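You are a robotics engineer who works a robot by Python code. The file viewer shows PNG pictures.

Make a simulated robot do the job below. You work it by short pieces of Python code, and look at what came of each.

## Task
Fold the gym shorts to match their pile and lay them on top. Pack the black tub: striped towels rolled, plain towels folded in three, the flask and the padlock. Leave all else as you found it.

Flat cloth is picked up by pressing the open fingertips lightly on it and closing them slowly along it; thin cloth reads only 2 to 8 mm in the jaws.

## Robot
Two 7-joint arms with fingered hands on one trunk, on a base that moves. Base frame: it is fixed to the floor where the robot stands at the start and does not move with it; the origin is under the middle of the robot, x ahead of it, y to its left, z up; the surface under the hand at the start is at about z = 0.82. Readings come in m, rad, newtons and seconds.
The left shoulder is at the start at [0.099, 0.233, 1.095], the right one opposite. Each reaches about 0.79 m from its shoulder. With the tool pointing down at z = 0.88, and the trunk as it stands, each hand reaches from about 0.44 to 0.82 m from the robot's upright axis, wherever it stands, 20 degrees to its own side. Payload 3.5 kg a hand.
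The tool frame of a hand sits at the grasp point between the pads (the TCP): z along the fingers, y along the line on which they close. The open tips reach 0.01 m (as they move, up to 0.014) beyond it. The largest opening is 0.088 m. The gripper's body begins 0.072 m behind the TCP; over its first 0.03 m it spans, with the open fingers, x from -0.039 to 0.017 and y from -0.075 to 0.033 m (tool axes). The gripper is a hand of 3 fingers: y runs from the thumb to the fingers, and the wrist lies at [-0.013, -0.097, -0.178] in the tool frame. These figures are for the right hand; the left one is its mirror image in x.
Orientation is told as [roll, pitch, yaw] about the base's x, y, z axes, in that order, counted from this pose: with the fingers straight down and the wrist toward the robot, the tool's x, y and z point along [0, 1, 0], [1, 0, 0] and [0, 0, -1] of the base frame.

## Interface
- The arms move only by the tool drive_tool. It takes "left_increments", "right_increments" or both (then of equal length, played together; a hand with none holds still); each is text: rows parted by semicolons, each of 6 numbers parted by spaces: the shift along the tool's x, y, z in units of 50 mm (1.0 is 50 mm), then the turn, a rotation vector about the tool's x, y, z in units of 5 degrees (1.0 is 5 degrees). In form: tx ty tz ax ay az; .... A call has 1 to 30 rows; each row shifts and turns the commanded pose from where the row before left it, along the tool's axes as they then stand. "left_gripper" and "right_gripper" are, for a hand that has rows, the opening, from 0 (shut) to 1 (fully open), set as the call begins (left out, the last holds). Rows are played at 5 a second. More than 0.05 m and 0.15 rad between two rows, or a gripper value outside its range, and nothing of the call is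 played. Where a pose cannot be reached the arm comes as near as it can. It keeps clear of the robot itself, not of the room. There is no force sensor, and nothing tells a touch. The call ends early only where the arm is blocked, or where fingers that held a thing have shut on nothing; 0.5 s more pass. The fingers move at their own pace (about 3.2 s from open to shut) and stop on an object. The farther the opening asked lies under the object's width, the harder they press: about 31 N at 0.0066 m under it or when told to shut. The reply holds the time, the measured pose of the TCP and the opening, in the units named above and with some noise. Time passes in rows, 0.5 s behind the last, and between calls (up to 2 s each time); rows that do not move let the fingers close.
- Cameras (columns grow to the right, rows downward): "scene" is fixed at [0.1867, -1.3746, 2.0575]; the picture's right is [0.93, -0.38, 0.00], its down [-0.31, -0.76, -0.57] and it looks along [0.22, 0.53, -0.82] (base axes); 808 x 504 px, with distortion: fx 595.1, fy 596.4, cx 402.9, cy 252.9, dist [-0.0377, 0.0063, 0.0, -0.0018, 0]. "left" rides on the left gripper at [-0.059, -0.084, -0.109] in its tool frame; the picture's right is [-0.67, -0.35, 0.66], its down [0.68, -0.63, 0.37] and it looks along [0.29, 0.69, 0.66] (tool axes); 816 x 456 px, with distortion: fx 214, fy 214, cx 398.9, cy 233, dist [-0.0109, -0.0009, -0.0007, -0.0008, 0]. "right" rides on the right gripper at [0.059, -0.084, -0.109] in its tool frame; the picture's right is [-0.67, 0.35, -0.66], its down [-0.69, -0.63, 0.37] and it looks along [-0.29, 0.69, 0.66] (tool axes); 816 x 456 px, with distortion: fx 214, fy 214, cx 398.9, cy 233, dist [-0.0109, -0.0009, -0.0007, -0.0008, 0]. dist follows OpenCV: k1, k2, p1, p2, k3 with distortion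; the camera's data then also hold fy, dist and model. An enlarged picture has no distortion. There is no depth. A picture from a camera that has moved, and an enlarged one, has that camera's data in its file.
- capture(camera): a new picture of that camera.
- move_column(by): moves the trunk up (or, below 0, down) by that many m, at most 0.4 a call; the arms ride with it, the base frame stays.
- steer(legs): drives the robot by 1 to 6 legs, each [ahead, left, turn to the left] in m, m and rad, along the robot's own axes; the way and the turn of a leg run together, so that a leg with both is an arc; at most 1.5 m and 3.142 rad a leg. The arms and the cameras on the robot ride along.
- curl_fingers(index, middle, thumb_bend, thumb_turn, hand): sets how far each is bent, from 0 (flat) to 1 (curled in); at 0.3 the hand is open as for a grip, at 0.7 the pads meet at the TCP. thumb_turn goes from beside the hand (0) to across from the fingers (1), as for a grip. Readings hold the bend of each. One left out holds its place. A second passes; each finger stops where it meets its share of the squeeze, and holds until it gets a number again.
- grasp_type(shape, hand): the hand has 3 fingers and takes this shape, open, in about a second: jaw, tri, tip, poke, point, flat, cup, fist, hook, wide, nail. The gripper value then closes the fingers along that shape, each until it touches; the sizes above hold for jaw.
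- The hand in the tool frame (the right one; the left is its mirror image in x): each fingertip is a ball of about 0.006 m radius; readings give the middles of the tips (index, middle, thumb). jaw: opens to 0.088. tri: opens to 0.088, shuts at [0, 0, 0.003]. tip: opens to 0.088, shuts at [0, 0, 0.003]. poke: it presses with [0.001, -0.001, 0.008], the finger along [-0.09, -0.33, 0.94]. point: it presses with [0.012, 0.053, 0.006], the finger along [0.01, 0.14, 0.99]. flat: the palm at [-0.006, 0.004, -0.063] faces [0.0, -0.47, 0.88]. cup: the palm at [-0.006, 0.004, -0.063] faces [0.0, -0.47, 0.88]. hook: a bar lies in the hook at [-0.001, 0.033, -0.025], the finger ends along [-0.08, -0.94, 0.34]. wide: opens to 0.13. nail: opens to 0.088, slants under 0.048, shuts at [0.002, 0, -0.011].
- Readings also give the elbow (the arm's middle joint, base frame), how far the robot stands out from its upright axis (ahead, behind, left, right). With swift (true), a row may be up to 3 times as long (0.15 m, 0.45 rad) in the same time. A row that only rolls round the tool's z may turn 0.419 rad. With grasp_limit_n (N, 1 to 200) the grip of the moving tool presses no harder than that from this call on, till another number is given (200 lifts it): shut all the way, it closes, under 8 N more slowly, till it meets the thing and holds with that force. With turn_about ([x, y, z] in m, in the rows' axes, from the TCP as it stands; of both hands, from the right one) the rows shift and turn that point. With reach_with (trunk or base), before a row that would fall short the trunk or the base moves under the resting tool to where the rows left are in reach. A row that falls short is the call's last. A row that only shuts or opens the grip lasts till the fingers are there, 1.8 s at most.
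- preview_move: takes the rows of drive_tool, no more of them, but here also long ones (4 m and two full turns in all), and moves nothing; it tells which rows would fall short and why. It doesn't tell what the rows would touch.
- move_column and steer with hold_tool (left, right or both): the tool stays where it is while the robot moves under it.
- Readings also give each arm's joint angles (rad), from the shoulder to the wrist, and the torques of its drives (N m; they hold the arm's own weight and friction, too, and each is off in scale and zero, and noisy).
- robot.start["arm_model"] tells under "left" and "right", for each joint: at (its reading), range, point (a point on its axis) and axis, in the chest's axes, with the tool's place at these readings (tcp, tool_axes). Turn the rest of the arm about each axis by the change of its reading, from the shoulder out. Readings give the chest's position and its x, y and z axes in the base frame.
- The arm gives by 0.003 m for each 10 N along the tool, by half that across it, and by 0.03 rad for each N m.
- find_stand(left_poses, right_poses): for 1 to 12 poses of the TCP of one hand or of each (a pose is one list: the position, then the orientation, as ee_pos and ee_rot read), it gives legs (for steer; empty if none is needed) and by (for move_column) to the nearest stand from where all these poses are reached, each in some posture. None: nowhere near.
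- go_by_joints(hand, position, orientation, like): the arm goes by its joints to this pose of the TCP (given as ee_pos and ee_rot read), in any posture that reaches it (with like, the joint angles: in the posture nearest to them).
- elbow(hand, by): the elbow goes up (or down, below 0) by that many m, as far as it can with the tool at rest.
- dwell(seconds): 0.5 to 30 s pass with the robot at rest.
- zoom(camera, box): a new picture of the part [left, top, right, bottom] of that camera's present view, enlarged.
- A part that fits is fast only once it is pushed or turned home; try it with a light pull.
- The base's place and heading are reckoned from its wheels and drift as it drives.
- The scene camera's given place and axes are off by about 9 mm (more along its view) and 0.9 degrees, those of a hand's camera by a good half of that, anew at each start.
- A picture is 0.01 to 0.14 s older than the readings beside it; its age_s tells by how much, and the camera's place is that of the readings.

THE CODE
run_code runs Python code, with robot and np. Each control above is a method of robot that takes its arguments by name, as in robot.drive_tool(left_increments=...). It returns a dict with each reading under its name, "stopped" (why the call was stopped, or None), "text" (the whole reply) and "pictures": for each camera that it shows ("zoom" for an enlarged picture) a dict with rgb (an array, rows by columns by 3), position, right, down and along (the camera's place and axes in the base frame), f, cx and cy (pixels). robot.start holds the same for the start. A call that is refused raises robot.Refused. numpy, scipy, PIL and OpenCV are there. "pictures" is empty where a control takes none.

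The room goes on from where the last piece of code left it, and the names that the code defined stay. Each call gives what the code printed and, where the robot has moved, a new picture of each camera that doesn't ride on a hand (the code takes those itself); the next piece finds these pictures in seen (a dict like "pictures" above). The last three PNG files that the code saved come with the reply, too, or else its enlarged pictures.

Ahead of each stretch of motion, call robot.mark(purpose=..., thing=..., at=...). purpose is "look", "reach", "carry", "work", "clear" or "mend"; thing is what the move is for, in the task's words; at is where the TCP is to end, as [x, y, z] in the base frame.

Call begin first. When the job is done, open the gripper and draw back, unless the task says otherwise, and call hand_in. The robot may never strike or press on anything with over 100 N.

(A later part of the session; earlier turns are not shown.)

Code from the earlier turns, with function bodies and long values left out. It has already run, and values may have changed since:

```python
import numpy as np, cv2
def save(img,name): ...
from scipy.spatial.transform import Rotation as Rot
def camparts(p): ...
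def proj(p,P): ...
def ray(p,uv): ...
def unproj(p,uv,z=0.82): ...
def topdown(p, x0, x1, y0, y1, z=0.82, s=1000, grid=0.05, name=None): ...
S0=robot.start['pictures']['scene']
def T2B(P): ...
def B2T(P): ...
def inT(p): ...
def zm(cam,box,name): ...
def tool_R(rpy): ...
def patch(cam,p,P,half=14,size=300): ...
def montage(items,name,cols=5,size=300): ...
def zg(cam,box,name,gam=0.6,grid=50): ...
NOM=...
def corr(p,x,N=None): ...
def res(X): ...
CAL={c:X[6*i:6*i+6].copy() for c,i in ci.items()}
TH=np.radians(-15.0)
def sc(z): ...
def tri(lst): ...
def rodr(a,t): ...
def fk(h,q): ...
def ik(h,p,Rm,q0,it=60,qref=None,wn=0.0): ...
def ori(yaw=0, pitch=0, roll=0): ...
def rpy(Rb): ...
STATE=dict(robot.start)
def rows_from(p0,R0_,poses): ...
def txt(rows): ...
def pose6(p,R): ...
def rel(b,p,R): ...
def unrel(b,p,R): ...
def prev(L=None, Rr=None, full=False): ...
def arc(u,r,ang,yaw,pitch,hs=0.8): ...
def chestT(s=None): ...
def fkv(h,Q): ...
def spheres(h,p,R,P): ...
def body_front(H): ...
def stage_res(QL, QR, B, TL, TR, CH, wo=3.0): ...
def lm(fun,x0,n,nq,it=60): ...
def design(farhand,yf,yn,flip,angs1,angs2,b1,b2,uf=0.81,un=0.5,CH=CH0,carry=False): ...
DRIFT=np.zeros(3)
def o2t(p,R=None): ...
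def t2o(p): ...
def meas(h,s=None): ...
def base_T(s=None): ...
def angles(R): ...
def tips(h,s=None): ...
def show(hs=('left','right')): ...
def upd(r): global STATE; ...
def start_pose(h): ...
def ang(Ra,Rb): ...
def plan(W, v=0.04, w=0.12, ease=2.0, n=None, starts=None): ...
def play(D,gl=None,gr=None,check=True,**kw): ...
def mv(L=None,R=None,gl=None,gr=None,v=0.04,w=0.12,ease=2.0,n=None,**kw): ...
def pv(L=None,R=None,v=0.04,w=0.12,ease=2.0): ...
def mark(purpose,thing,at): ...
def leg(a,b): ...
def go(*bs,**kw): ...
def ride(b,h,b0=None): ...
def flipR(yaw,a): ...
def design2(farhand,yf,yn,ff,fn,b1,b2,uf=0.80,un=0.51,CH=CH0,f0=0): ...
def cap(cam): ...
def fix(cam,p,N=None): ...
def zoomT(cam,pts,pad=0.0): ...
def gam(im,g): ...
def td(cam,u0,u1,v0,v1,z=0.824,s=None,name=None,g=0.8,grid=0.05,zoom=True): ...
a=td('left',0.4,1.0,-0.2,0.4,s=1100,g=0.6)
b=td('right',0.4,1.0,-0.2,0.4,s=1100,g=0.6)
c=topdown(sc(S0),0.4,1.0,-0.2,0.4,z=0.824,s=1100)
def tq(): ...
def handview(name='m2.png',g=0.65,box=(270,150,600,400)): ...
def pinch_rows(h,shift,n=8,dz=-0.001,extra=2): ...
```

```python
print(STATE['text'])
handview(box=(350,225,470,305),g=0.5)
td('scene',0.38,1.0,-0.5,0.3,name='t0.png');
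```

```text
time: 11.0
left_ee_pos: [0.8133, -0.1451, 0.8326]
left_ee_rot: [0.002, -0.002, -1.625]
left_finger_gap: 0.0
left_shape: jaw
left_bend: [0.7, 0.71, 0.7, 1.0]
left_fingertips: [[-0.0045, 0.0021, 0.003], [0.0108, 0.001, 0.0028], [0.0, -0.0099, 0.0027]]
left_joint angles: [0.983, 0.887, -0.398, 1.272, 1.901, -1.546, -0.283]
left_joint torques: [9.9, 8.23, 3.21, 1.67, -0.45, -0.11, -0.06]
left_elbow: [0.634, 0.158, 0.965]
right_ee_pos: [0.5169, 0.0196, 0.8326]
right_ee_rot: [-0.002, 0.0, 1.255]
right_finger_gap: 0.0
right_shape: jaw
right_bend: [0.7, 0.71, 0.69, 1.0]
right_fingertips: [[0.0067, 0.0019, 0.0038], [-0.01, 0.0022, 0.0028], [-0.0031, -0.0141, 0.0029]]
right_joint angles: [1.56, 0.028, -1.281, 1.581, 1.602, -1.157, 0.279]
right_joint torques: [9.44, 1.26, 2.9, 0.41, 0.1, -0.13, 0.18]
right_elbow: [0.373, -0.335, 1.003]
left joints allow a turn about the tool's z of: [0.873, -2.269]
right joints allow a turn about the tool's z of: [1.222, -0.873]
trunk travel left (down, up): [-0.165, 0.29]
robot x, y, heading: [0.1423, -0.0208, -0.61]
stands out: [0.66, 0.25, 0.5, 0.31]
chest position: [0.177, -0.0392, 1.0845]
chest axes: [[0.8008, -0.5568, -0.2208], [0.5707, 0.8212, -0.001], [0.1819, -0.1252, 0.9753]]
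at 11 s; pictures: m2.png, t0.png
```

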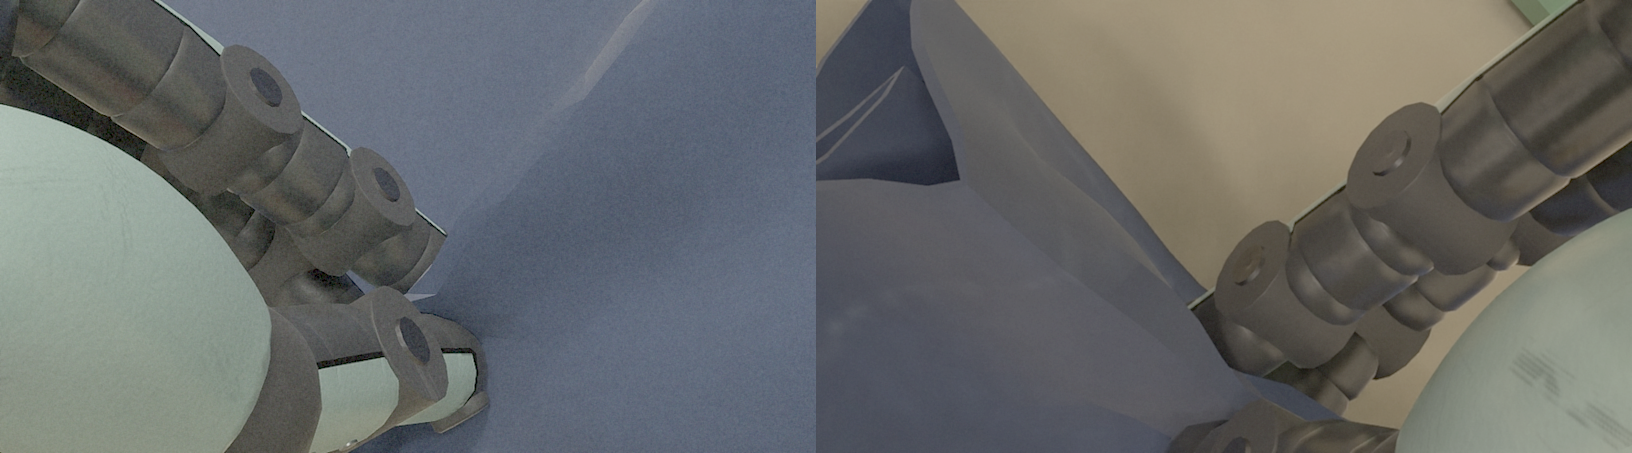

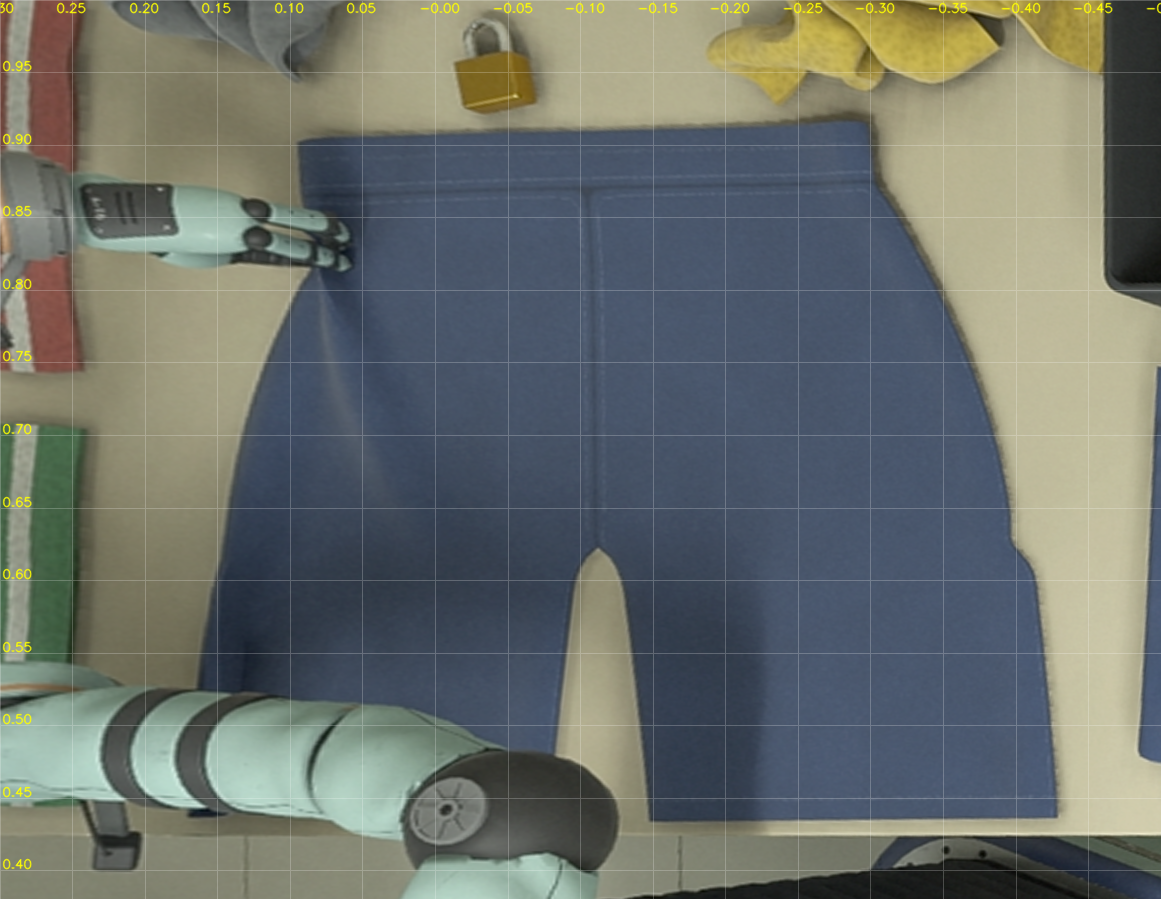

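```python
mark('work','gym shorts',(0.822,-0.005,0.94))
mv(L=[((0.823,0.055,0.868),flipR(-80,3)),((0.822,-0.005,0.94),flipR(-88,14))],R=[((0.494,0.125,0.885),flipR(88,3)),((0.494,0.0,1.005),flipR(90,14))],v=0.025)
show(); print(STATE['left_fingertips'],STATE['right_fingertips'])
handview(box=(200,100,700,440))
zg('scene',[290,60,520,285],'z1.png',gam=0.8,grid=0);
```

```text
left [ 0.8227 -0.0044  0.9415] ypr [-88.1  13.7   0.3] gap 0.0  err(mm) [0.7 0.6 1.5] q [ 1.46  0.76 -0.64  1.04  2.06 -1.96 -0.06] elbow [0.62 0.22 1.06]
right [0.4944 0.0014 1.0061] ypr [ 90.  -13.8  -0. ] gap 0.0  err(mm) [0.4 1.4 1.1] q [ 1.56  0.59 -0.89  2.01  2.12 -1.25  0.11] elbow [ 0.41 -0.39  1.06]
base [  0.143   0.017 -19.798] t 14.3 stopped None
[[-0.0045, 0.0021, 0.003], [0.0086, 0.001, 0.0028], [0.0, -0.0099, 0.0027]] [[0.0047, -0.0019, 0.0018], [-0.0075, 0.0033, 0.0032], [-0.0028, -0.0109, 0.0023]]
at 15 s; pictures: scene, m2.png, z1.png
```

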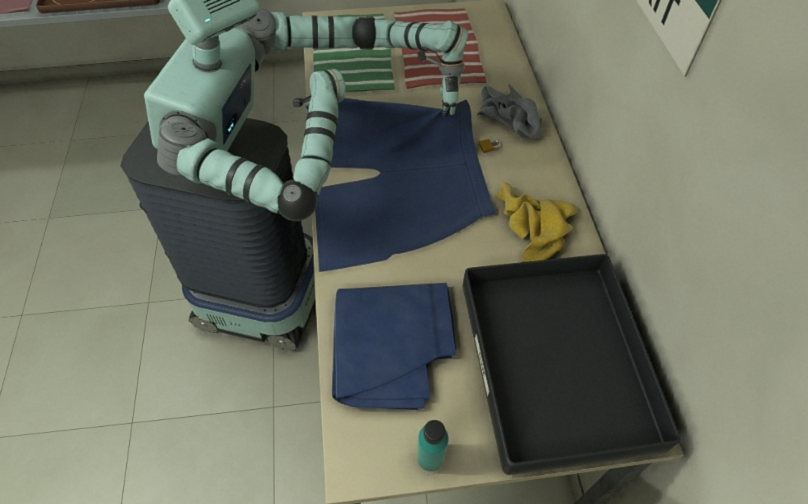

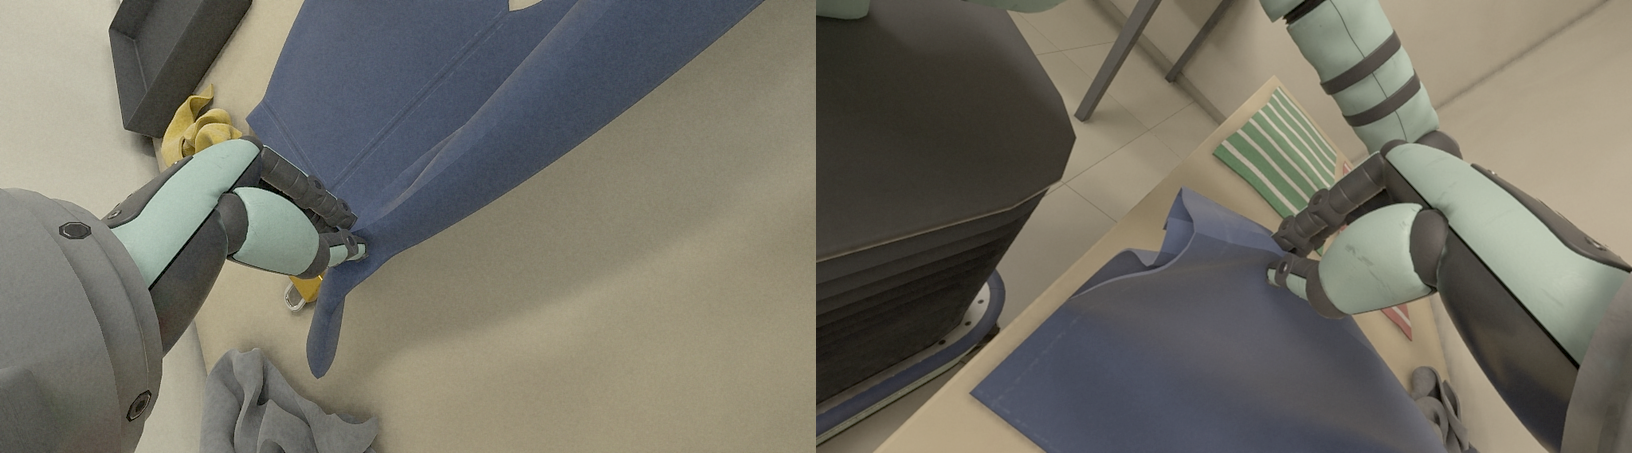

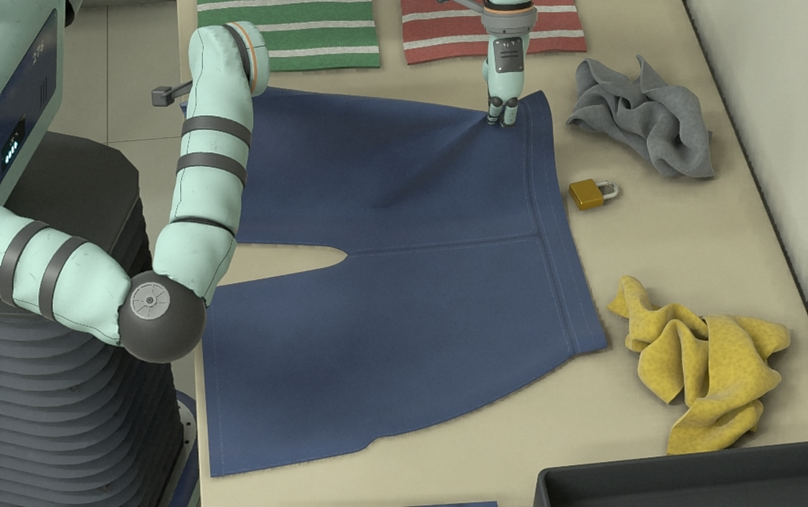

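```python
bb=base_T()
for d in ((0,-0.22,0),(0.008,-0.235,1.0),(0.01,-0.25,1.5)):
    b2=bb+d
    for fl in (30,38):
        L=[(b2,(0.822,-0.265,0.89),flipR(-93,25)),(b2,(0.822,-0.29,0.845),flipR(-95,fl)),(b2,(0.82,-0.32,0.87),flipR(-90,20))]
        Rr=[(b2,(0.494,-0.33,0.92),flipR(90,25)),(b2,(0.494,-0.37,0.845),flipR(90,30)),(b2,(0.495,-0.41,0.89),flipR(90,20))]
        print(d,fl,ride(b2,'left')[0],ride(b2,'right')[0],prev(L,Rr)[:150])
```

```text
(0, -0.22, 0) 30 [ 0.8227 -0.2244  0.9415] [ 0.4944 -0.2186  1.0061] left hand would fall short: row 2 (row 2: the arm is stretched; short by 0.013 m and 0.017 rad; another posture of the arm reaches the last pose; with
(0, -0.22, 0) 38 [ 0.8227 -0.2244  0.9415] [ 0.4944 -0.2186  1.0061] left hand would fall short: row 2, 3 (row 2: the arm is stretched; short by 0.026 m and 0.122 rad; another posture of the arm reaches the last pose; w
(0.008, -0.235, 1.0) 30 [ 0.8309 -0.2276  0.9415] [ 0.5026 -0.2275  1.0061] every row is in reach
(0.008, -0.235, 1.0) 38 [ 0.8309 -0.2276  0.9415] [ 0.5026 -0.2275  1.0061] left hand would fall short: row 2 (row 2: the arm is stretched; short by 0.014 m and 0.07 rad; another posture of the arm reaches the last pose; with 
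(0.01, -0.25, 1.5) 30 [ 0.833  -0.2366  0.9415] [ 0.5047 -0.2394  1.0061] every row is in reach
(0.01, -0.25, 1.5) 38 [ 0.833  -0.2366  0.9415] [ 0.5047 -0.2394  1.0061] left hand would fall short: row 2 (row 2: the arm is stretched; short by 0.005 m and 0.017 rad; another posture of the arm reaches the last pose; with
at 15 s; pictures: scene
```

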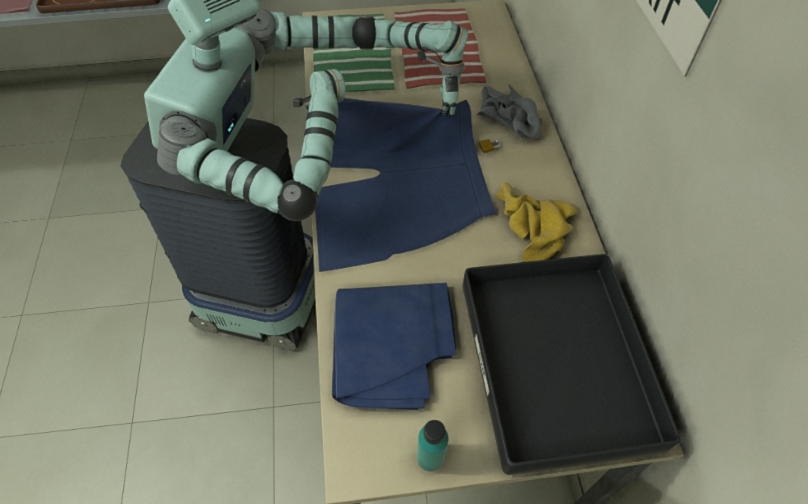

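```python
b2=base_T()+(0.008,-0.235,1.5)
mark('work','gym shorts',ride(b2,'left')[0])
go(b2); show(); print(STATE['left_fingertips'],STATE['right_fingertips'])
handview(box=(200,60,760,456))
zg('scene',[290,60,520,285],'z1.png',gam=0.8,grid=0);
td('scene',0.38,1.0,-0.5,0.3,name='t0.png');
```

```text
left [ 0.8315 -0.2225  0.9414] ypr [-86.7  13.8   0.3] gap 0.0  q [ 1.46  0.76 -0.64  1.04  2.06 -1.96 -0.06] elbow [0.62 0.   1.06]
right [ 0.5033 -0.2249  1.0059] ypr [ 91.4 -13.9  -0. ] gap 0.0  q [ 1.56  0.59 -0.89  2.    2.12 -1.25  0.11] elbow [ 0.43 -0.62  1.06]
base [  0.151  -0.216 -18.348] t 16.7 stopped None
[[-0.0045, 0.0021, 0.003], [0.0086, 0.001, 0.0028], [0.0, -0.0099, 0.0027]] [[0.0047, -0.0019, 0.0018], [-0.0075, 0.0033, 0.0032], [-0.0028, -0.0109, 0.0023]]
at 18 s; pictures: scene, m2.png, z1.png, t0.png
```

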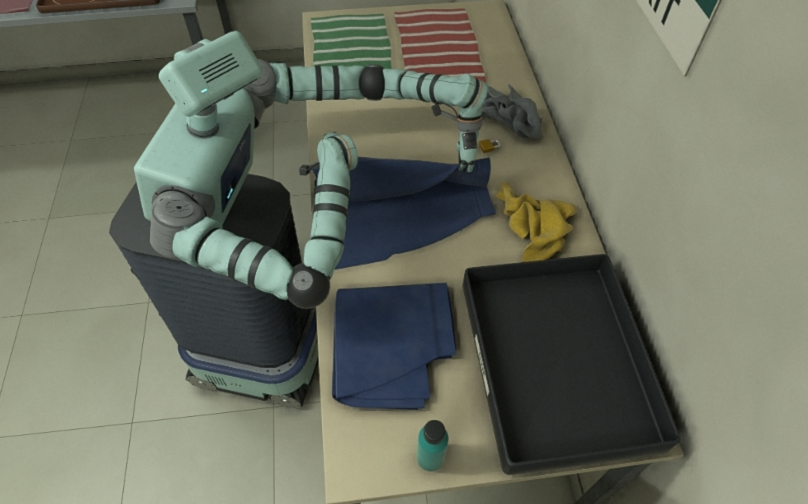

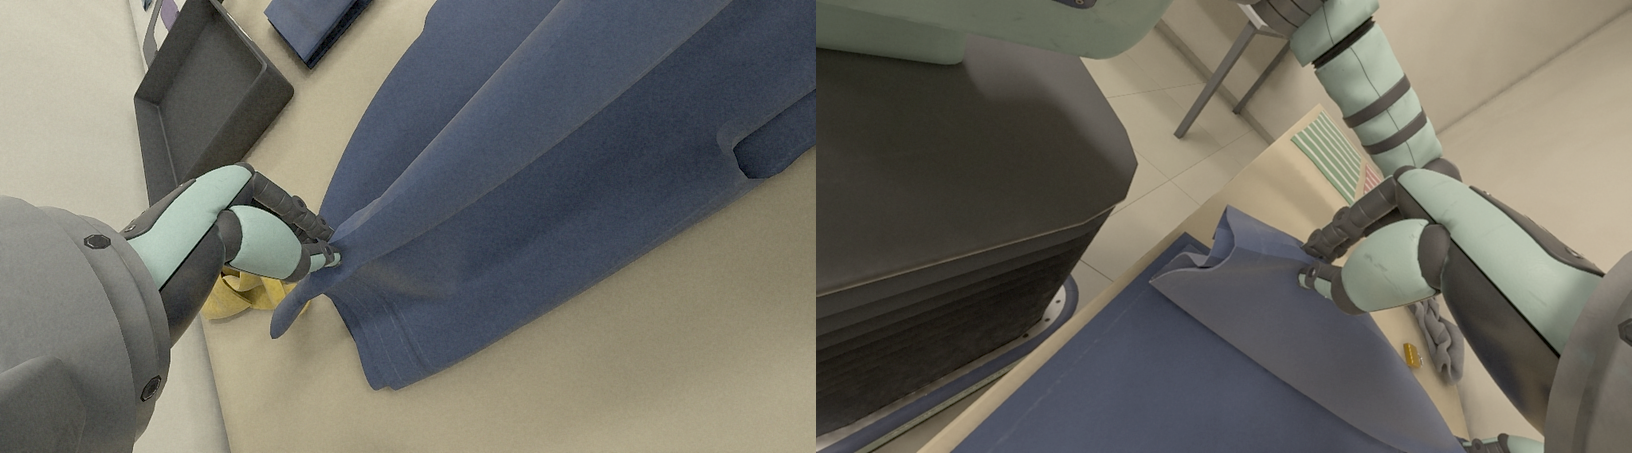

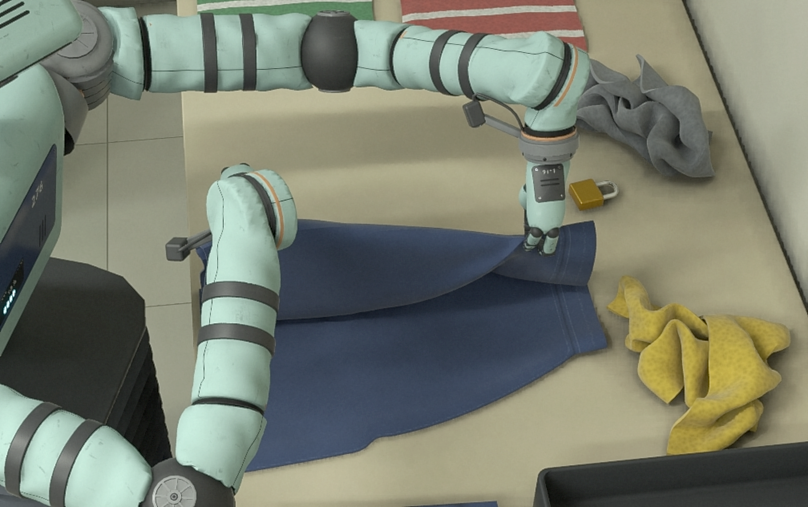

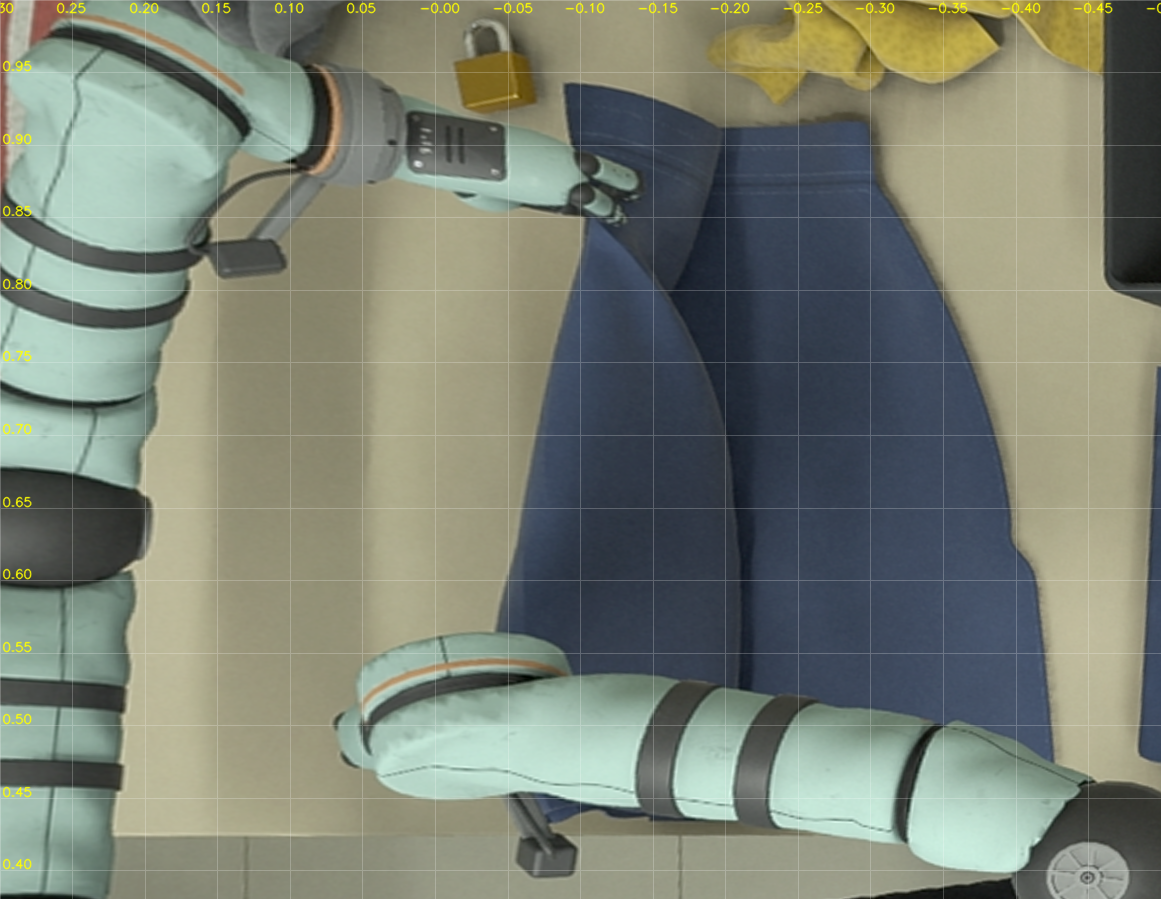

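```python
mark('work','gym shorts',(0.82,-0.28,0.865))
L=[((0.824,-0.255,0.912),flipR(-90,24)),((0.82,-0.278,0.862),flipR(-93,33))]
Rr=[((0.497,-0.315,0.955),flipR(90,26)),((0.494,-0.365,0.872),flipR(90,38))]
print(pv(L,Rr))
mv(L=L,R=Rr,v=0.022)
show(); print(STATE['left_fingertips'],STATE['right_fingertips'])
handview(box=(200,60,760,456))
zg('scene',[290,120,520,300],'z1.png',gam=0.8,grid=0);
td('scene',0.38,1.0,-0.6,0.1,name='t0.png');
```

```text
(8, 'every row is in reach')
left [ 0.8202 -0.2788  0.8625] ypr [-93.2  32.7  -1.8] gap 0.0  err(mm) [ 0.2 -0.8  0.5] q [ 1.61  0.4  -0.83  0.56  1.85 -1.99 -0.21] elbow [ 0.61 -0.12  1.06]
right [ 0.4941 -0.3647  0.8715] ypr [ 90.  -37.8   0. ] gap 0.0  err(mm) [ 0.1  0.3 -0.5] q [ 0.72  0.79 -0.57  1.98  2.42 -1.28 -0.75] elbow [ 0.26 -0.69  0.9 ]
base [  0.151  -0.216 -18.333] t 20.3 stopped None
[[-0.0045, 0.0021, 0.003], [0.0086, 0.001, 0.0028], [0.0, -0.0099, 0.0027]] [[0.0047, -0.0019, 0.0018], [-0.0075, 0.0033, 0.0032], [-0.0045, -0.012, 0.0022]]
at 20 s; pictures: scene, m2.png, z1.png, t0.png
```

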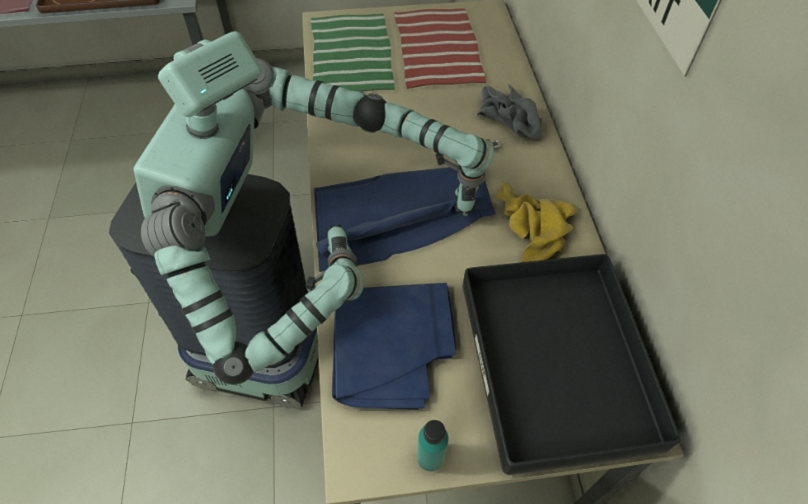

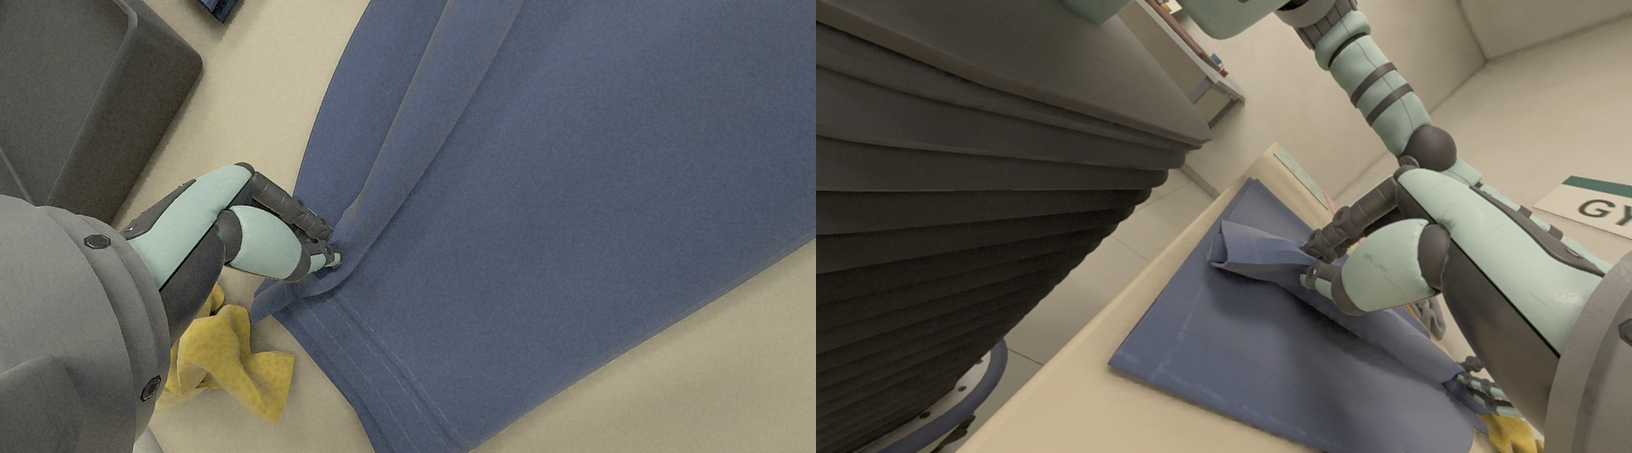

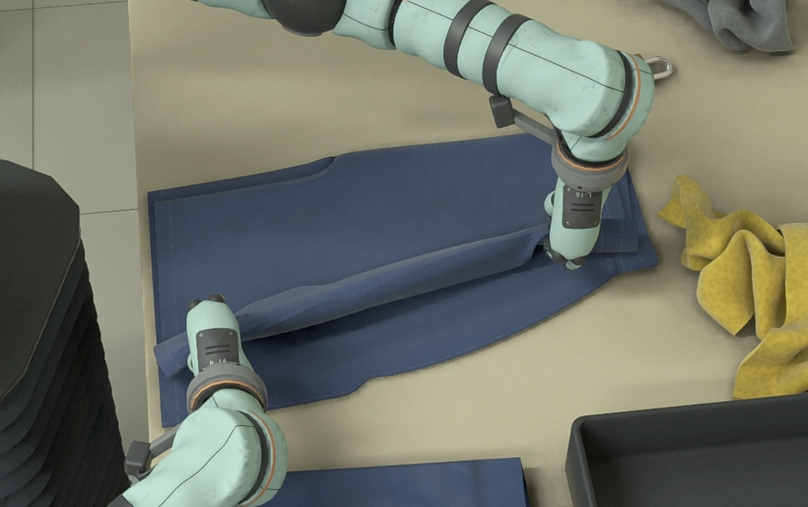

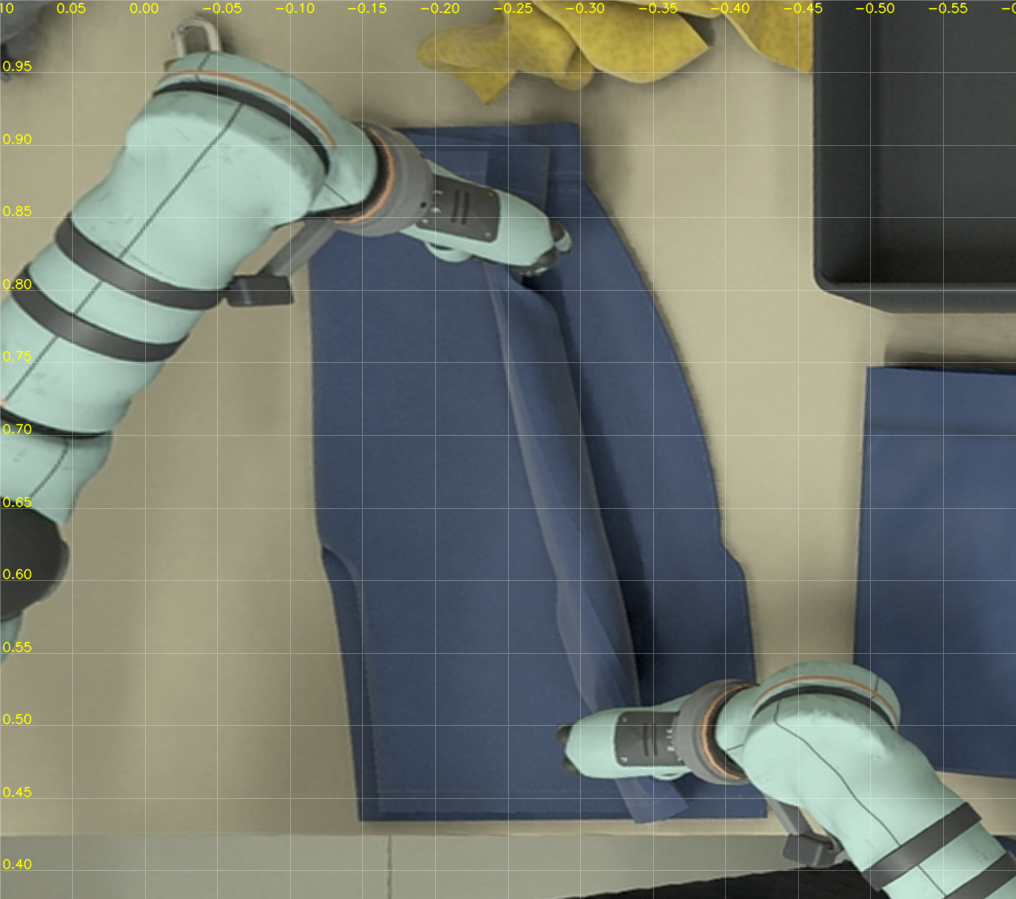

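```python
mark('clear','gym shorts',(0.815,-0.355,0.89))
L=[((0.819,-0.29,0.858),flipR(-92,27)),((0.816,-0.33,0.855),flipR(-88,12)),((0.81,-0.358,0.89),flipR(-80,3))]
Rr=[((0.494,-0.378,0.866),flipR(90,34)),((0.494,-0.425,0.862),flipR(88,22)),((0.50,-0.452,0.905),flipR(80,12))]
print(pv(L,Rr))
D=plan({'left':L,'right':Rr},v=0.014,ease=2)
for h in D: D[h]=[start_pose(h)]*2+D[h]
play(D,gl=0.5,gr=0.5)
show()
handview(box=(200,60,760,456))
td('scene',0.38,1.0,-0.6,0.1,name='t0.png');
```

```text
(8, 'every row is in reach')
left [ 0.81   -0.3562  0.8895] ypr [-79.9   3.1   0.3] gap 0.0438  err(mm) [-0.   1.8 -0.5] q [ 1.42  0.53 -0.67  1.02  1.76 -1.54 -0.04] elbow [ 0.61 -0.06  1.02]
right [ 0.4996 -0.4504  0.9046] ypr [ 79.8 -11.9   2. ] gap 0.0449  err(mm) [-0.4  1.6 -0.4] q [ 0.96  1.12 -0.61  2.09  2.33 -1.36 -0.34] elbow [ 0.26 -0.74  1.  ]
base [  0.151  -0.216 -18.333] t 25.0 stopped None
at 25 s; pictures: scene, m2.png, t0.png
```

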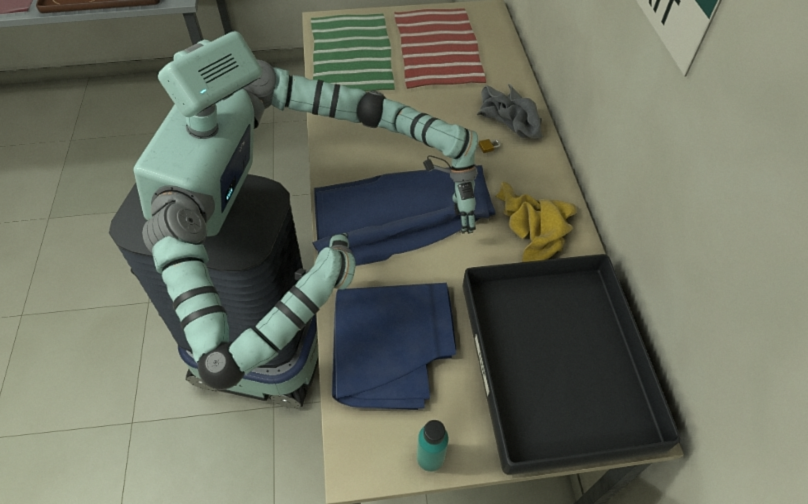

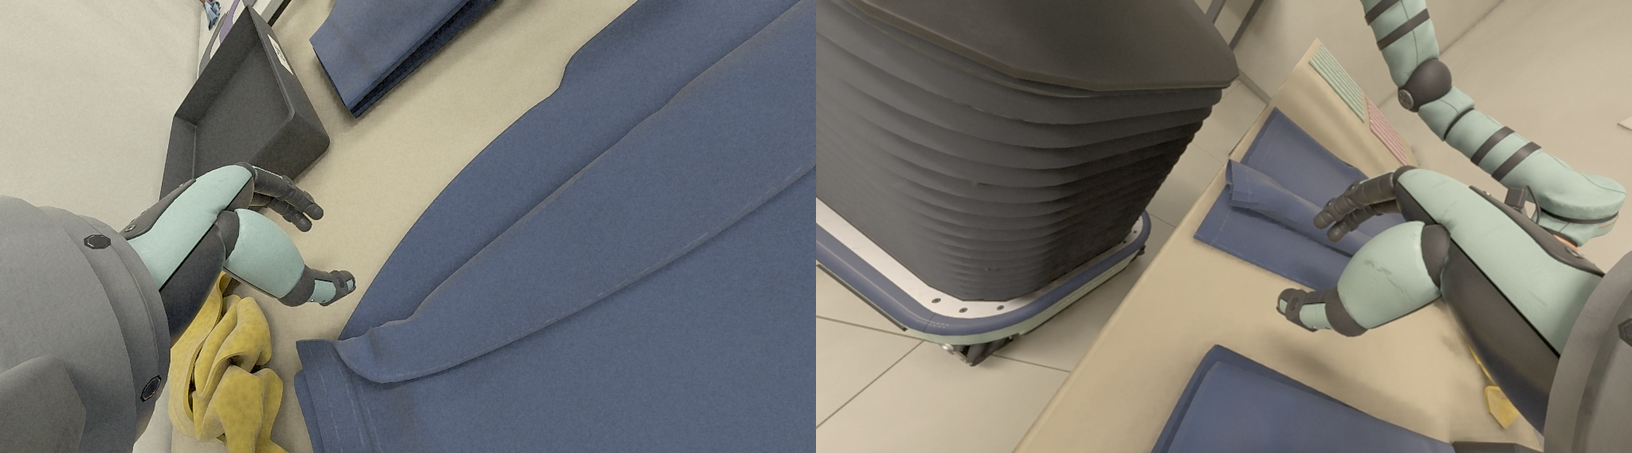

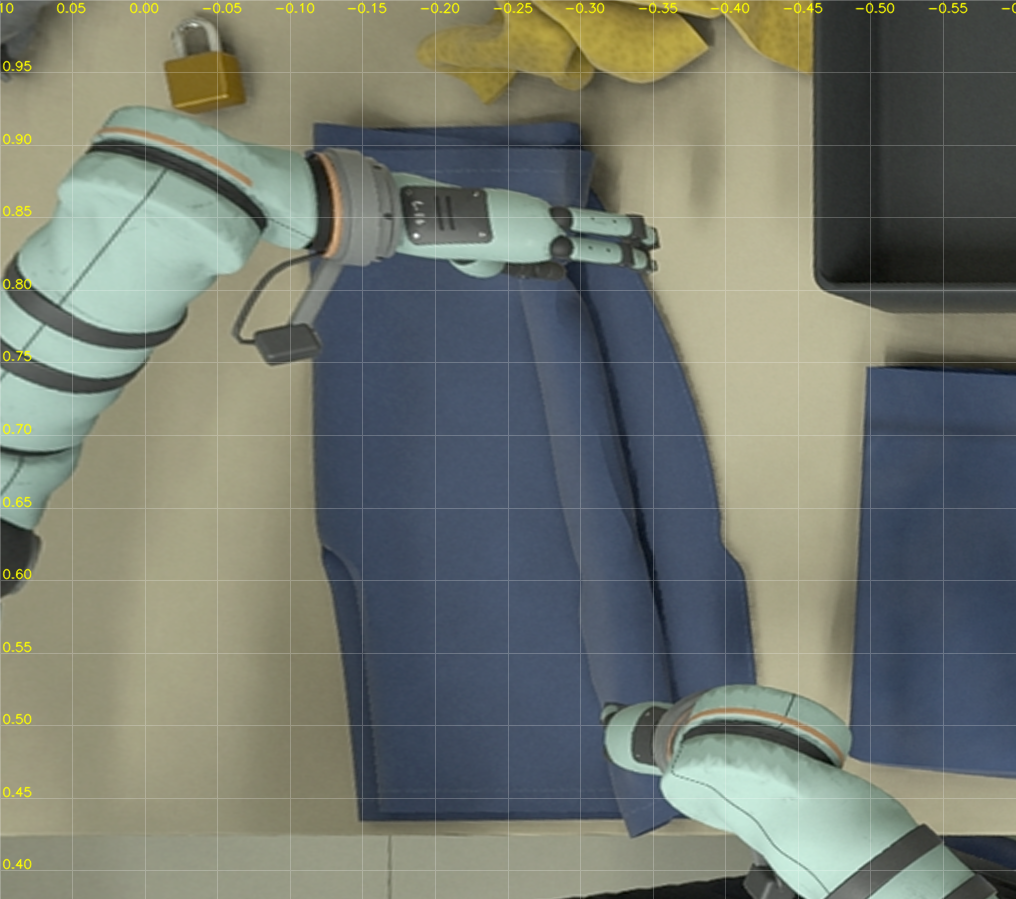

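```python
Z1,a=zg('right',[270,170,440,290],None,gam=0.5)
Z2,b=zg('left',[380,170,800,420],None,gam=0.55)
Z3,c=zg('scene',[305,195,425,270],None,gam=0.65)
Z4,d=zg('scene',[395,160,515,235],None,gam=0.65)
save(np.hstack([a,b]),'m.png'); save(np.hstack([c,d]),'m2.png')
td('left',0.38,1.0,-0.6,0.1,z=0.832,g=0.55,name='t0.png');
```

```text
at 25 s; pictures: m.png, m2.png, t0.png
```

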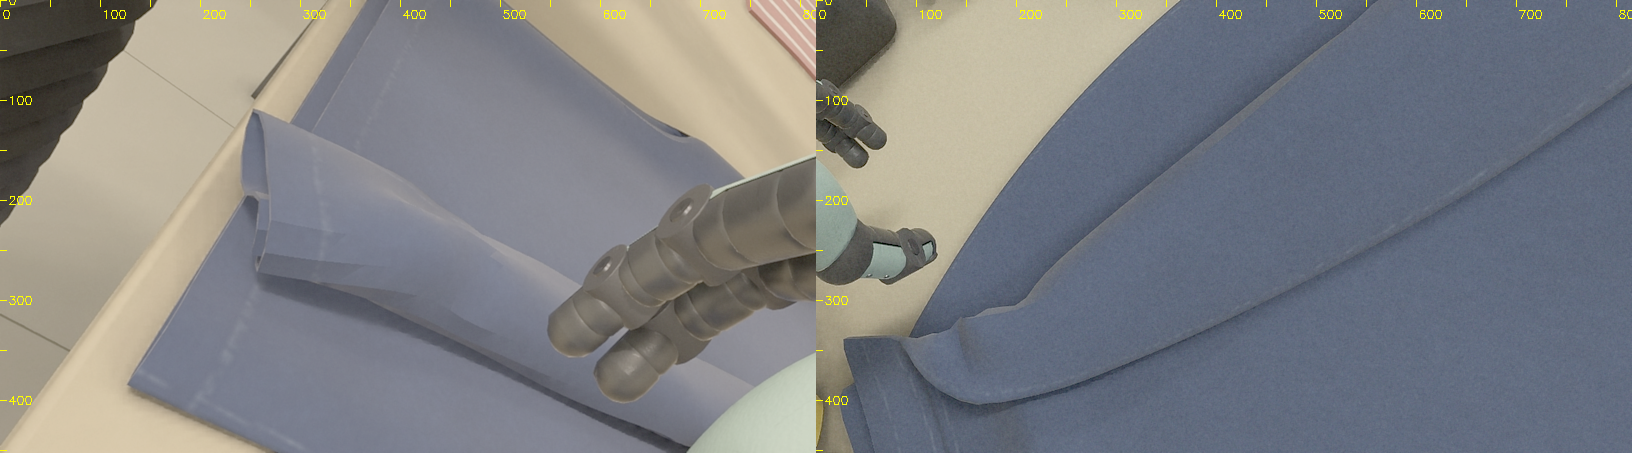

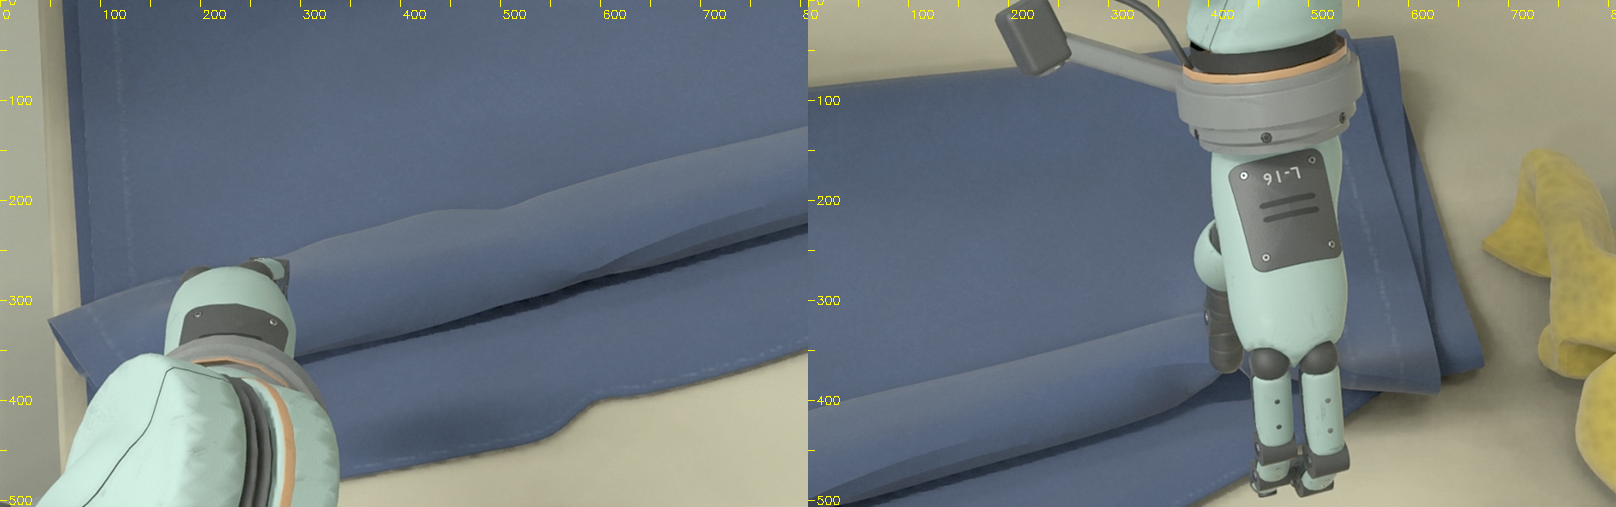

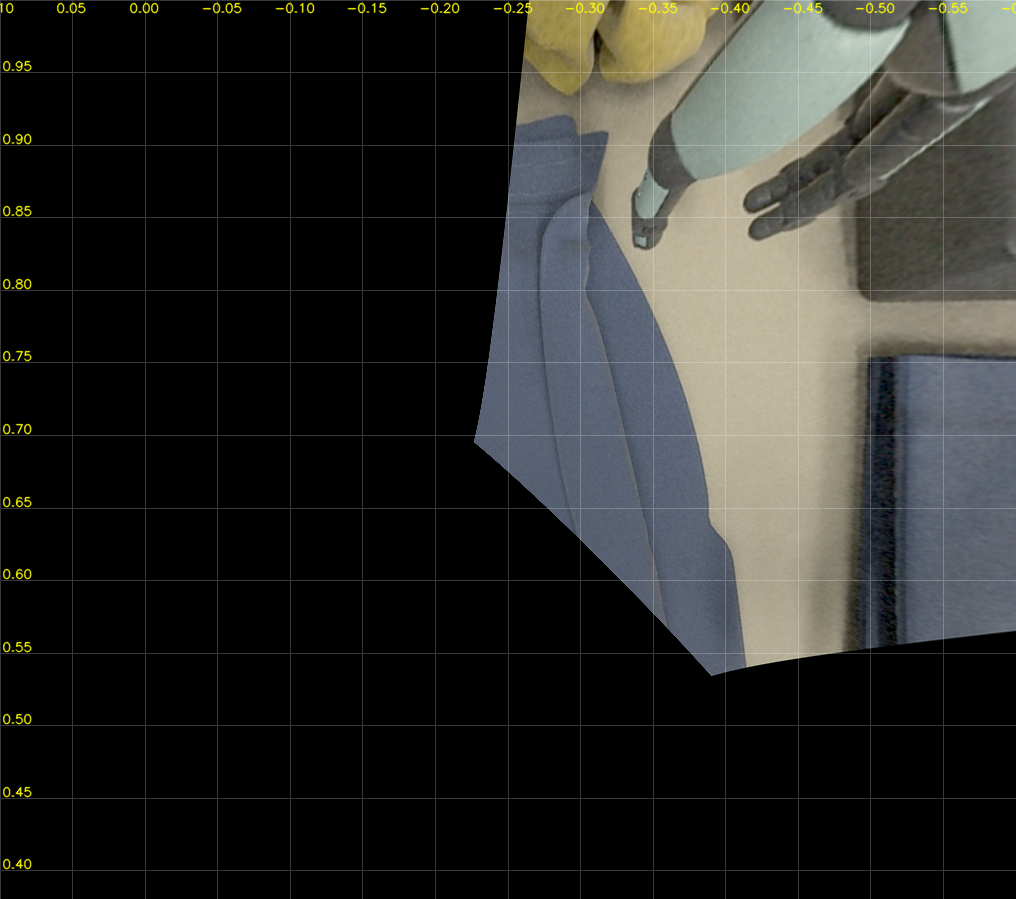

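```python
def chest_in_T(s=None):
    s=s or STATE; p,R=o2t(s['chest position'],np.array(s['chest axes']).T); U,_,Vt=np.linalg.svd(R); return p,U@Vt
def simarm(h,poses,q0=None,b=None):
    pc,Rc_=chest_in_T()
    if b is not None: pc,Rc_=unrel(b,*rel(base_T(),pc,Rc_))
    q=np.array(STATE[h+'_joint angles'] if q0 is None else q0,float); out=[]
    for p,R in poses:
        q,e=ik(h,Rc_.T@(p-pc),Rc_.T@R,q); _,_,P,_=fk(h,q); Pw=P@Rc_.T+pc
        out.append((q.copy(),e,Pw[3],Pw[5],p+R@np.array([0.059 if h=='right' else -0.059,-0.084,-0.109])))
    return out
def chk(D):
    for h in D:
        o=simarm(h,D[h]); el=np.array([e[2] for e in o]); wr=np.array([e[3] for e in o]); cm=np.array([e[4] for e in o])
        print(h,'n',len(o),'ikerr %.3f'%max(e[1] for e in o),'low elbow',el[el[:,2].argmin()].round(2),'low wrist',wr[wr[:,2].argmin()].round(2),'low cam',cm[cm[:,2].argmin()].round(2),'end q',o[-1][0].round(2),'end elbow',el[-1].round(2))
    n=len(next(iter(D.values()))); idx=np.unique(np.linspace(0,n-1,min(n,30)).round().astype(int))
    print(prev(*[[D[h][i] for i in idx] if h in D else None for h in ('left','right')]))
L=[((0.745,-0.275,0.885),flipR(-78,-10)),((0.73,-0.248,0.858),flipR(-78,-16)),((0.728,-0.258,0.841),flipR(-78,-18)),((0.722,-0.33,0.842),flipR(-78,-18)),((0.716,-0.405,0.848),flipR(-78,-15)),((0.70,-0.42,0.885),flipR(-70,-8))]
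Rr=[((0.525,-0.32,0.905),flipR(80,-8)),((0.53,-0.278,0.868),flipR(80,-16)),((0.53,-0.288,0.841),flipR(80,-20)),((0.528,-0.365,0.842),flipR(80,-20)),((0.526,-0.445,0.848),flipR(80,-15)),((0.53,-0.46,0.89),flipR(72,-8))]
D=plan({'left':L,'right':Rr},v=[0.03,0.02,0.015,0.02,0.02,0.025]); chk(D)
```

```text
left n 21 ikerr 0.000 low elbow [0.56 0.05 0.91] low wrist [ 0.72 -0.12  0.98] low cam [ 0.65 -0.17  0.92] end q [ 1.21  0.5  -0.68  1.56  1.38 -1.39  0.53] end elbow [ 0.59 -0.04  0.96]
right n 21 ikerr 0.000 low elbow [ 0.27 -0.74  1.  ] low wrist [ 0.53 -0.33  1.04] low cam [ 0.46 -0.33  0.97] end q [ 1.28  1.12 -0.94  2.09  2.04 -1.39 -0.  ] end elbow [ 0.31 -0.73  1.05]
every row is in reach
at 25 s; pictures: scene
```

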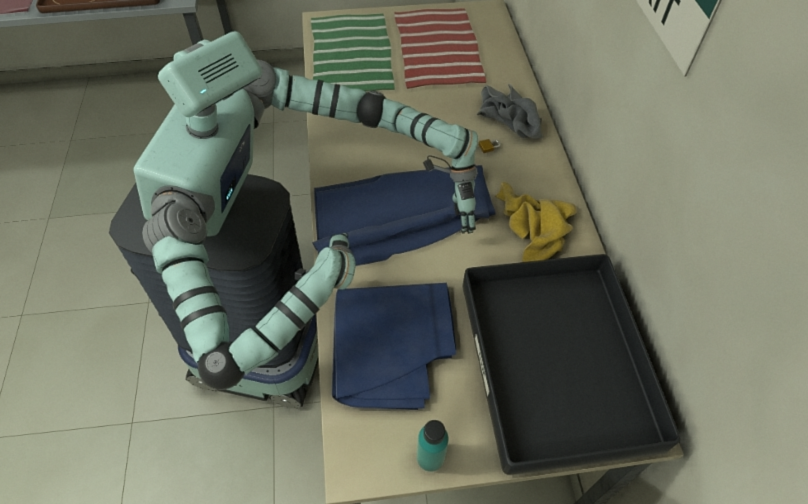

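```python
L=[((0.745,-0.275,0.885),flipR(-78,-6)),((0.73,-0.248,0.858),flipR(-78,-11)),((0.728,-0.258,0.8405),flipR(-78,-12)),((0.722,-0.33,0.842),flipR(-78,-14)),((0.716,-0.405,0.848),flipR(-78,-12)),((0.70,-0.42,0.885),flipR(-70,-5))]
D=plan({'left':L,'right':Rr},v=[0.03,0.02,0.015,0.02,0.02,0.025])
mark('work','gym shorts',(0.70,-0.42,0.885))
play(D,gl=0.03,gr=0.03); show()
handview(box=(200,60,760,456))
td('scene',0.38,1.0,-0.6,0.1,name='t0.png');
```

```text
left [ 0.6993 -0.418   0.8851] ypr [-69.7  -4.7  -1.6] gap 0.0032  err(mm) [-0.7  2.   0.1] q [ 1.26  0.52 -0.74  1.57  1.42 -1.41  0.58] elbow [ 0.6  -0.04  0.97]
right [ 0.5295 -0.4581  0.8901] ypr [72.   7.6 -2.5] gap 0.0009  err(mm) [-0.5  1.9  0.1] q [ 1.28  1.11 -0.93  2.1   2.04 -1.4   0.02] elbow [ 0.31 -0.73  1.05]
base [  0.151  -0.216 -18.333] t 29.6 stopped None
at 30 s; pictures: scene, m2.png, t0.png
```

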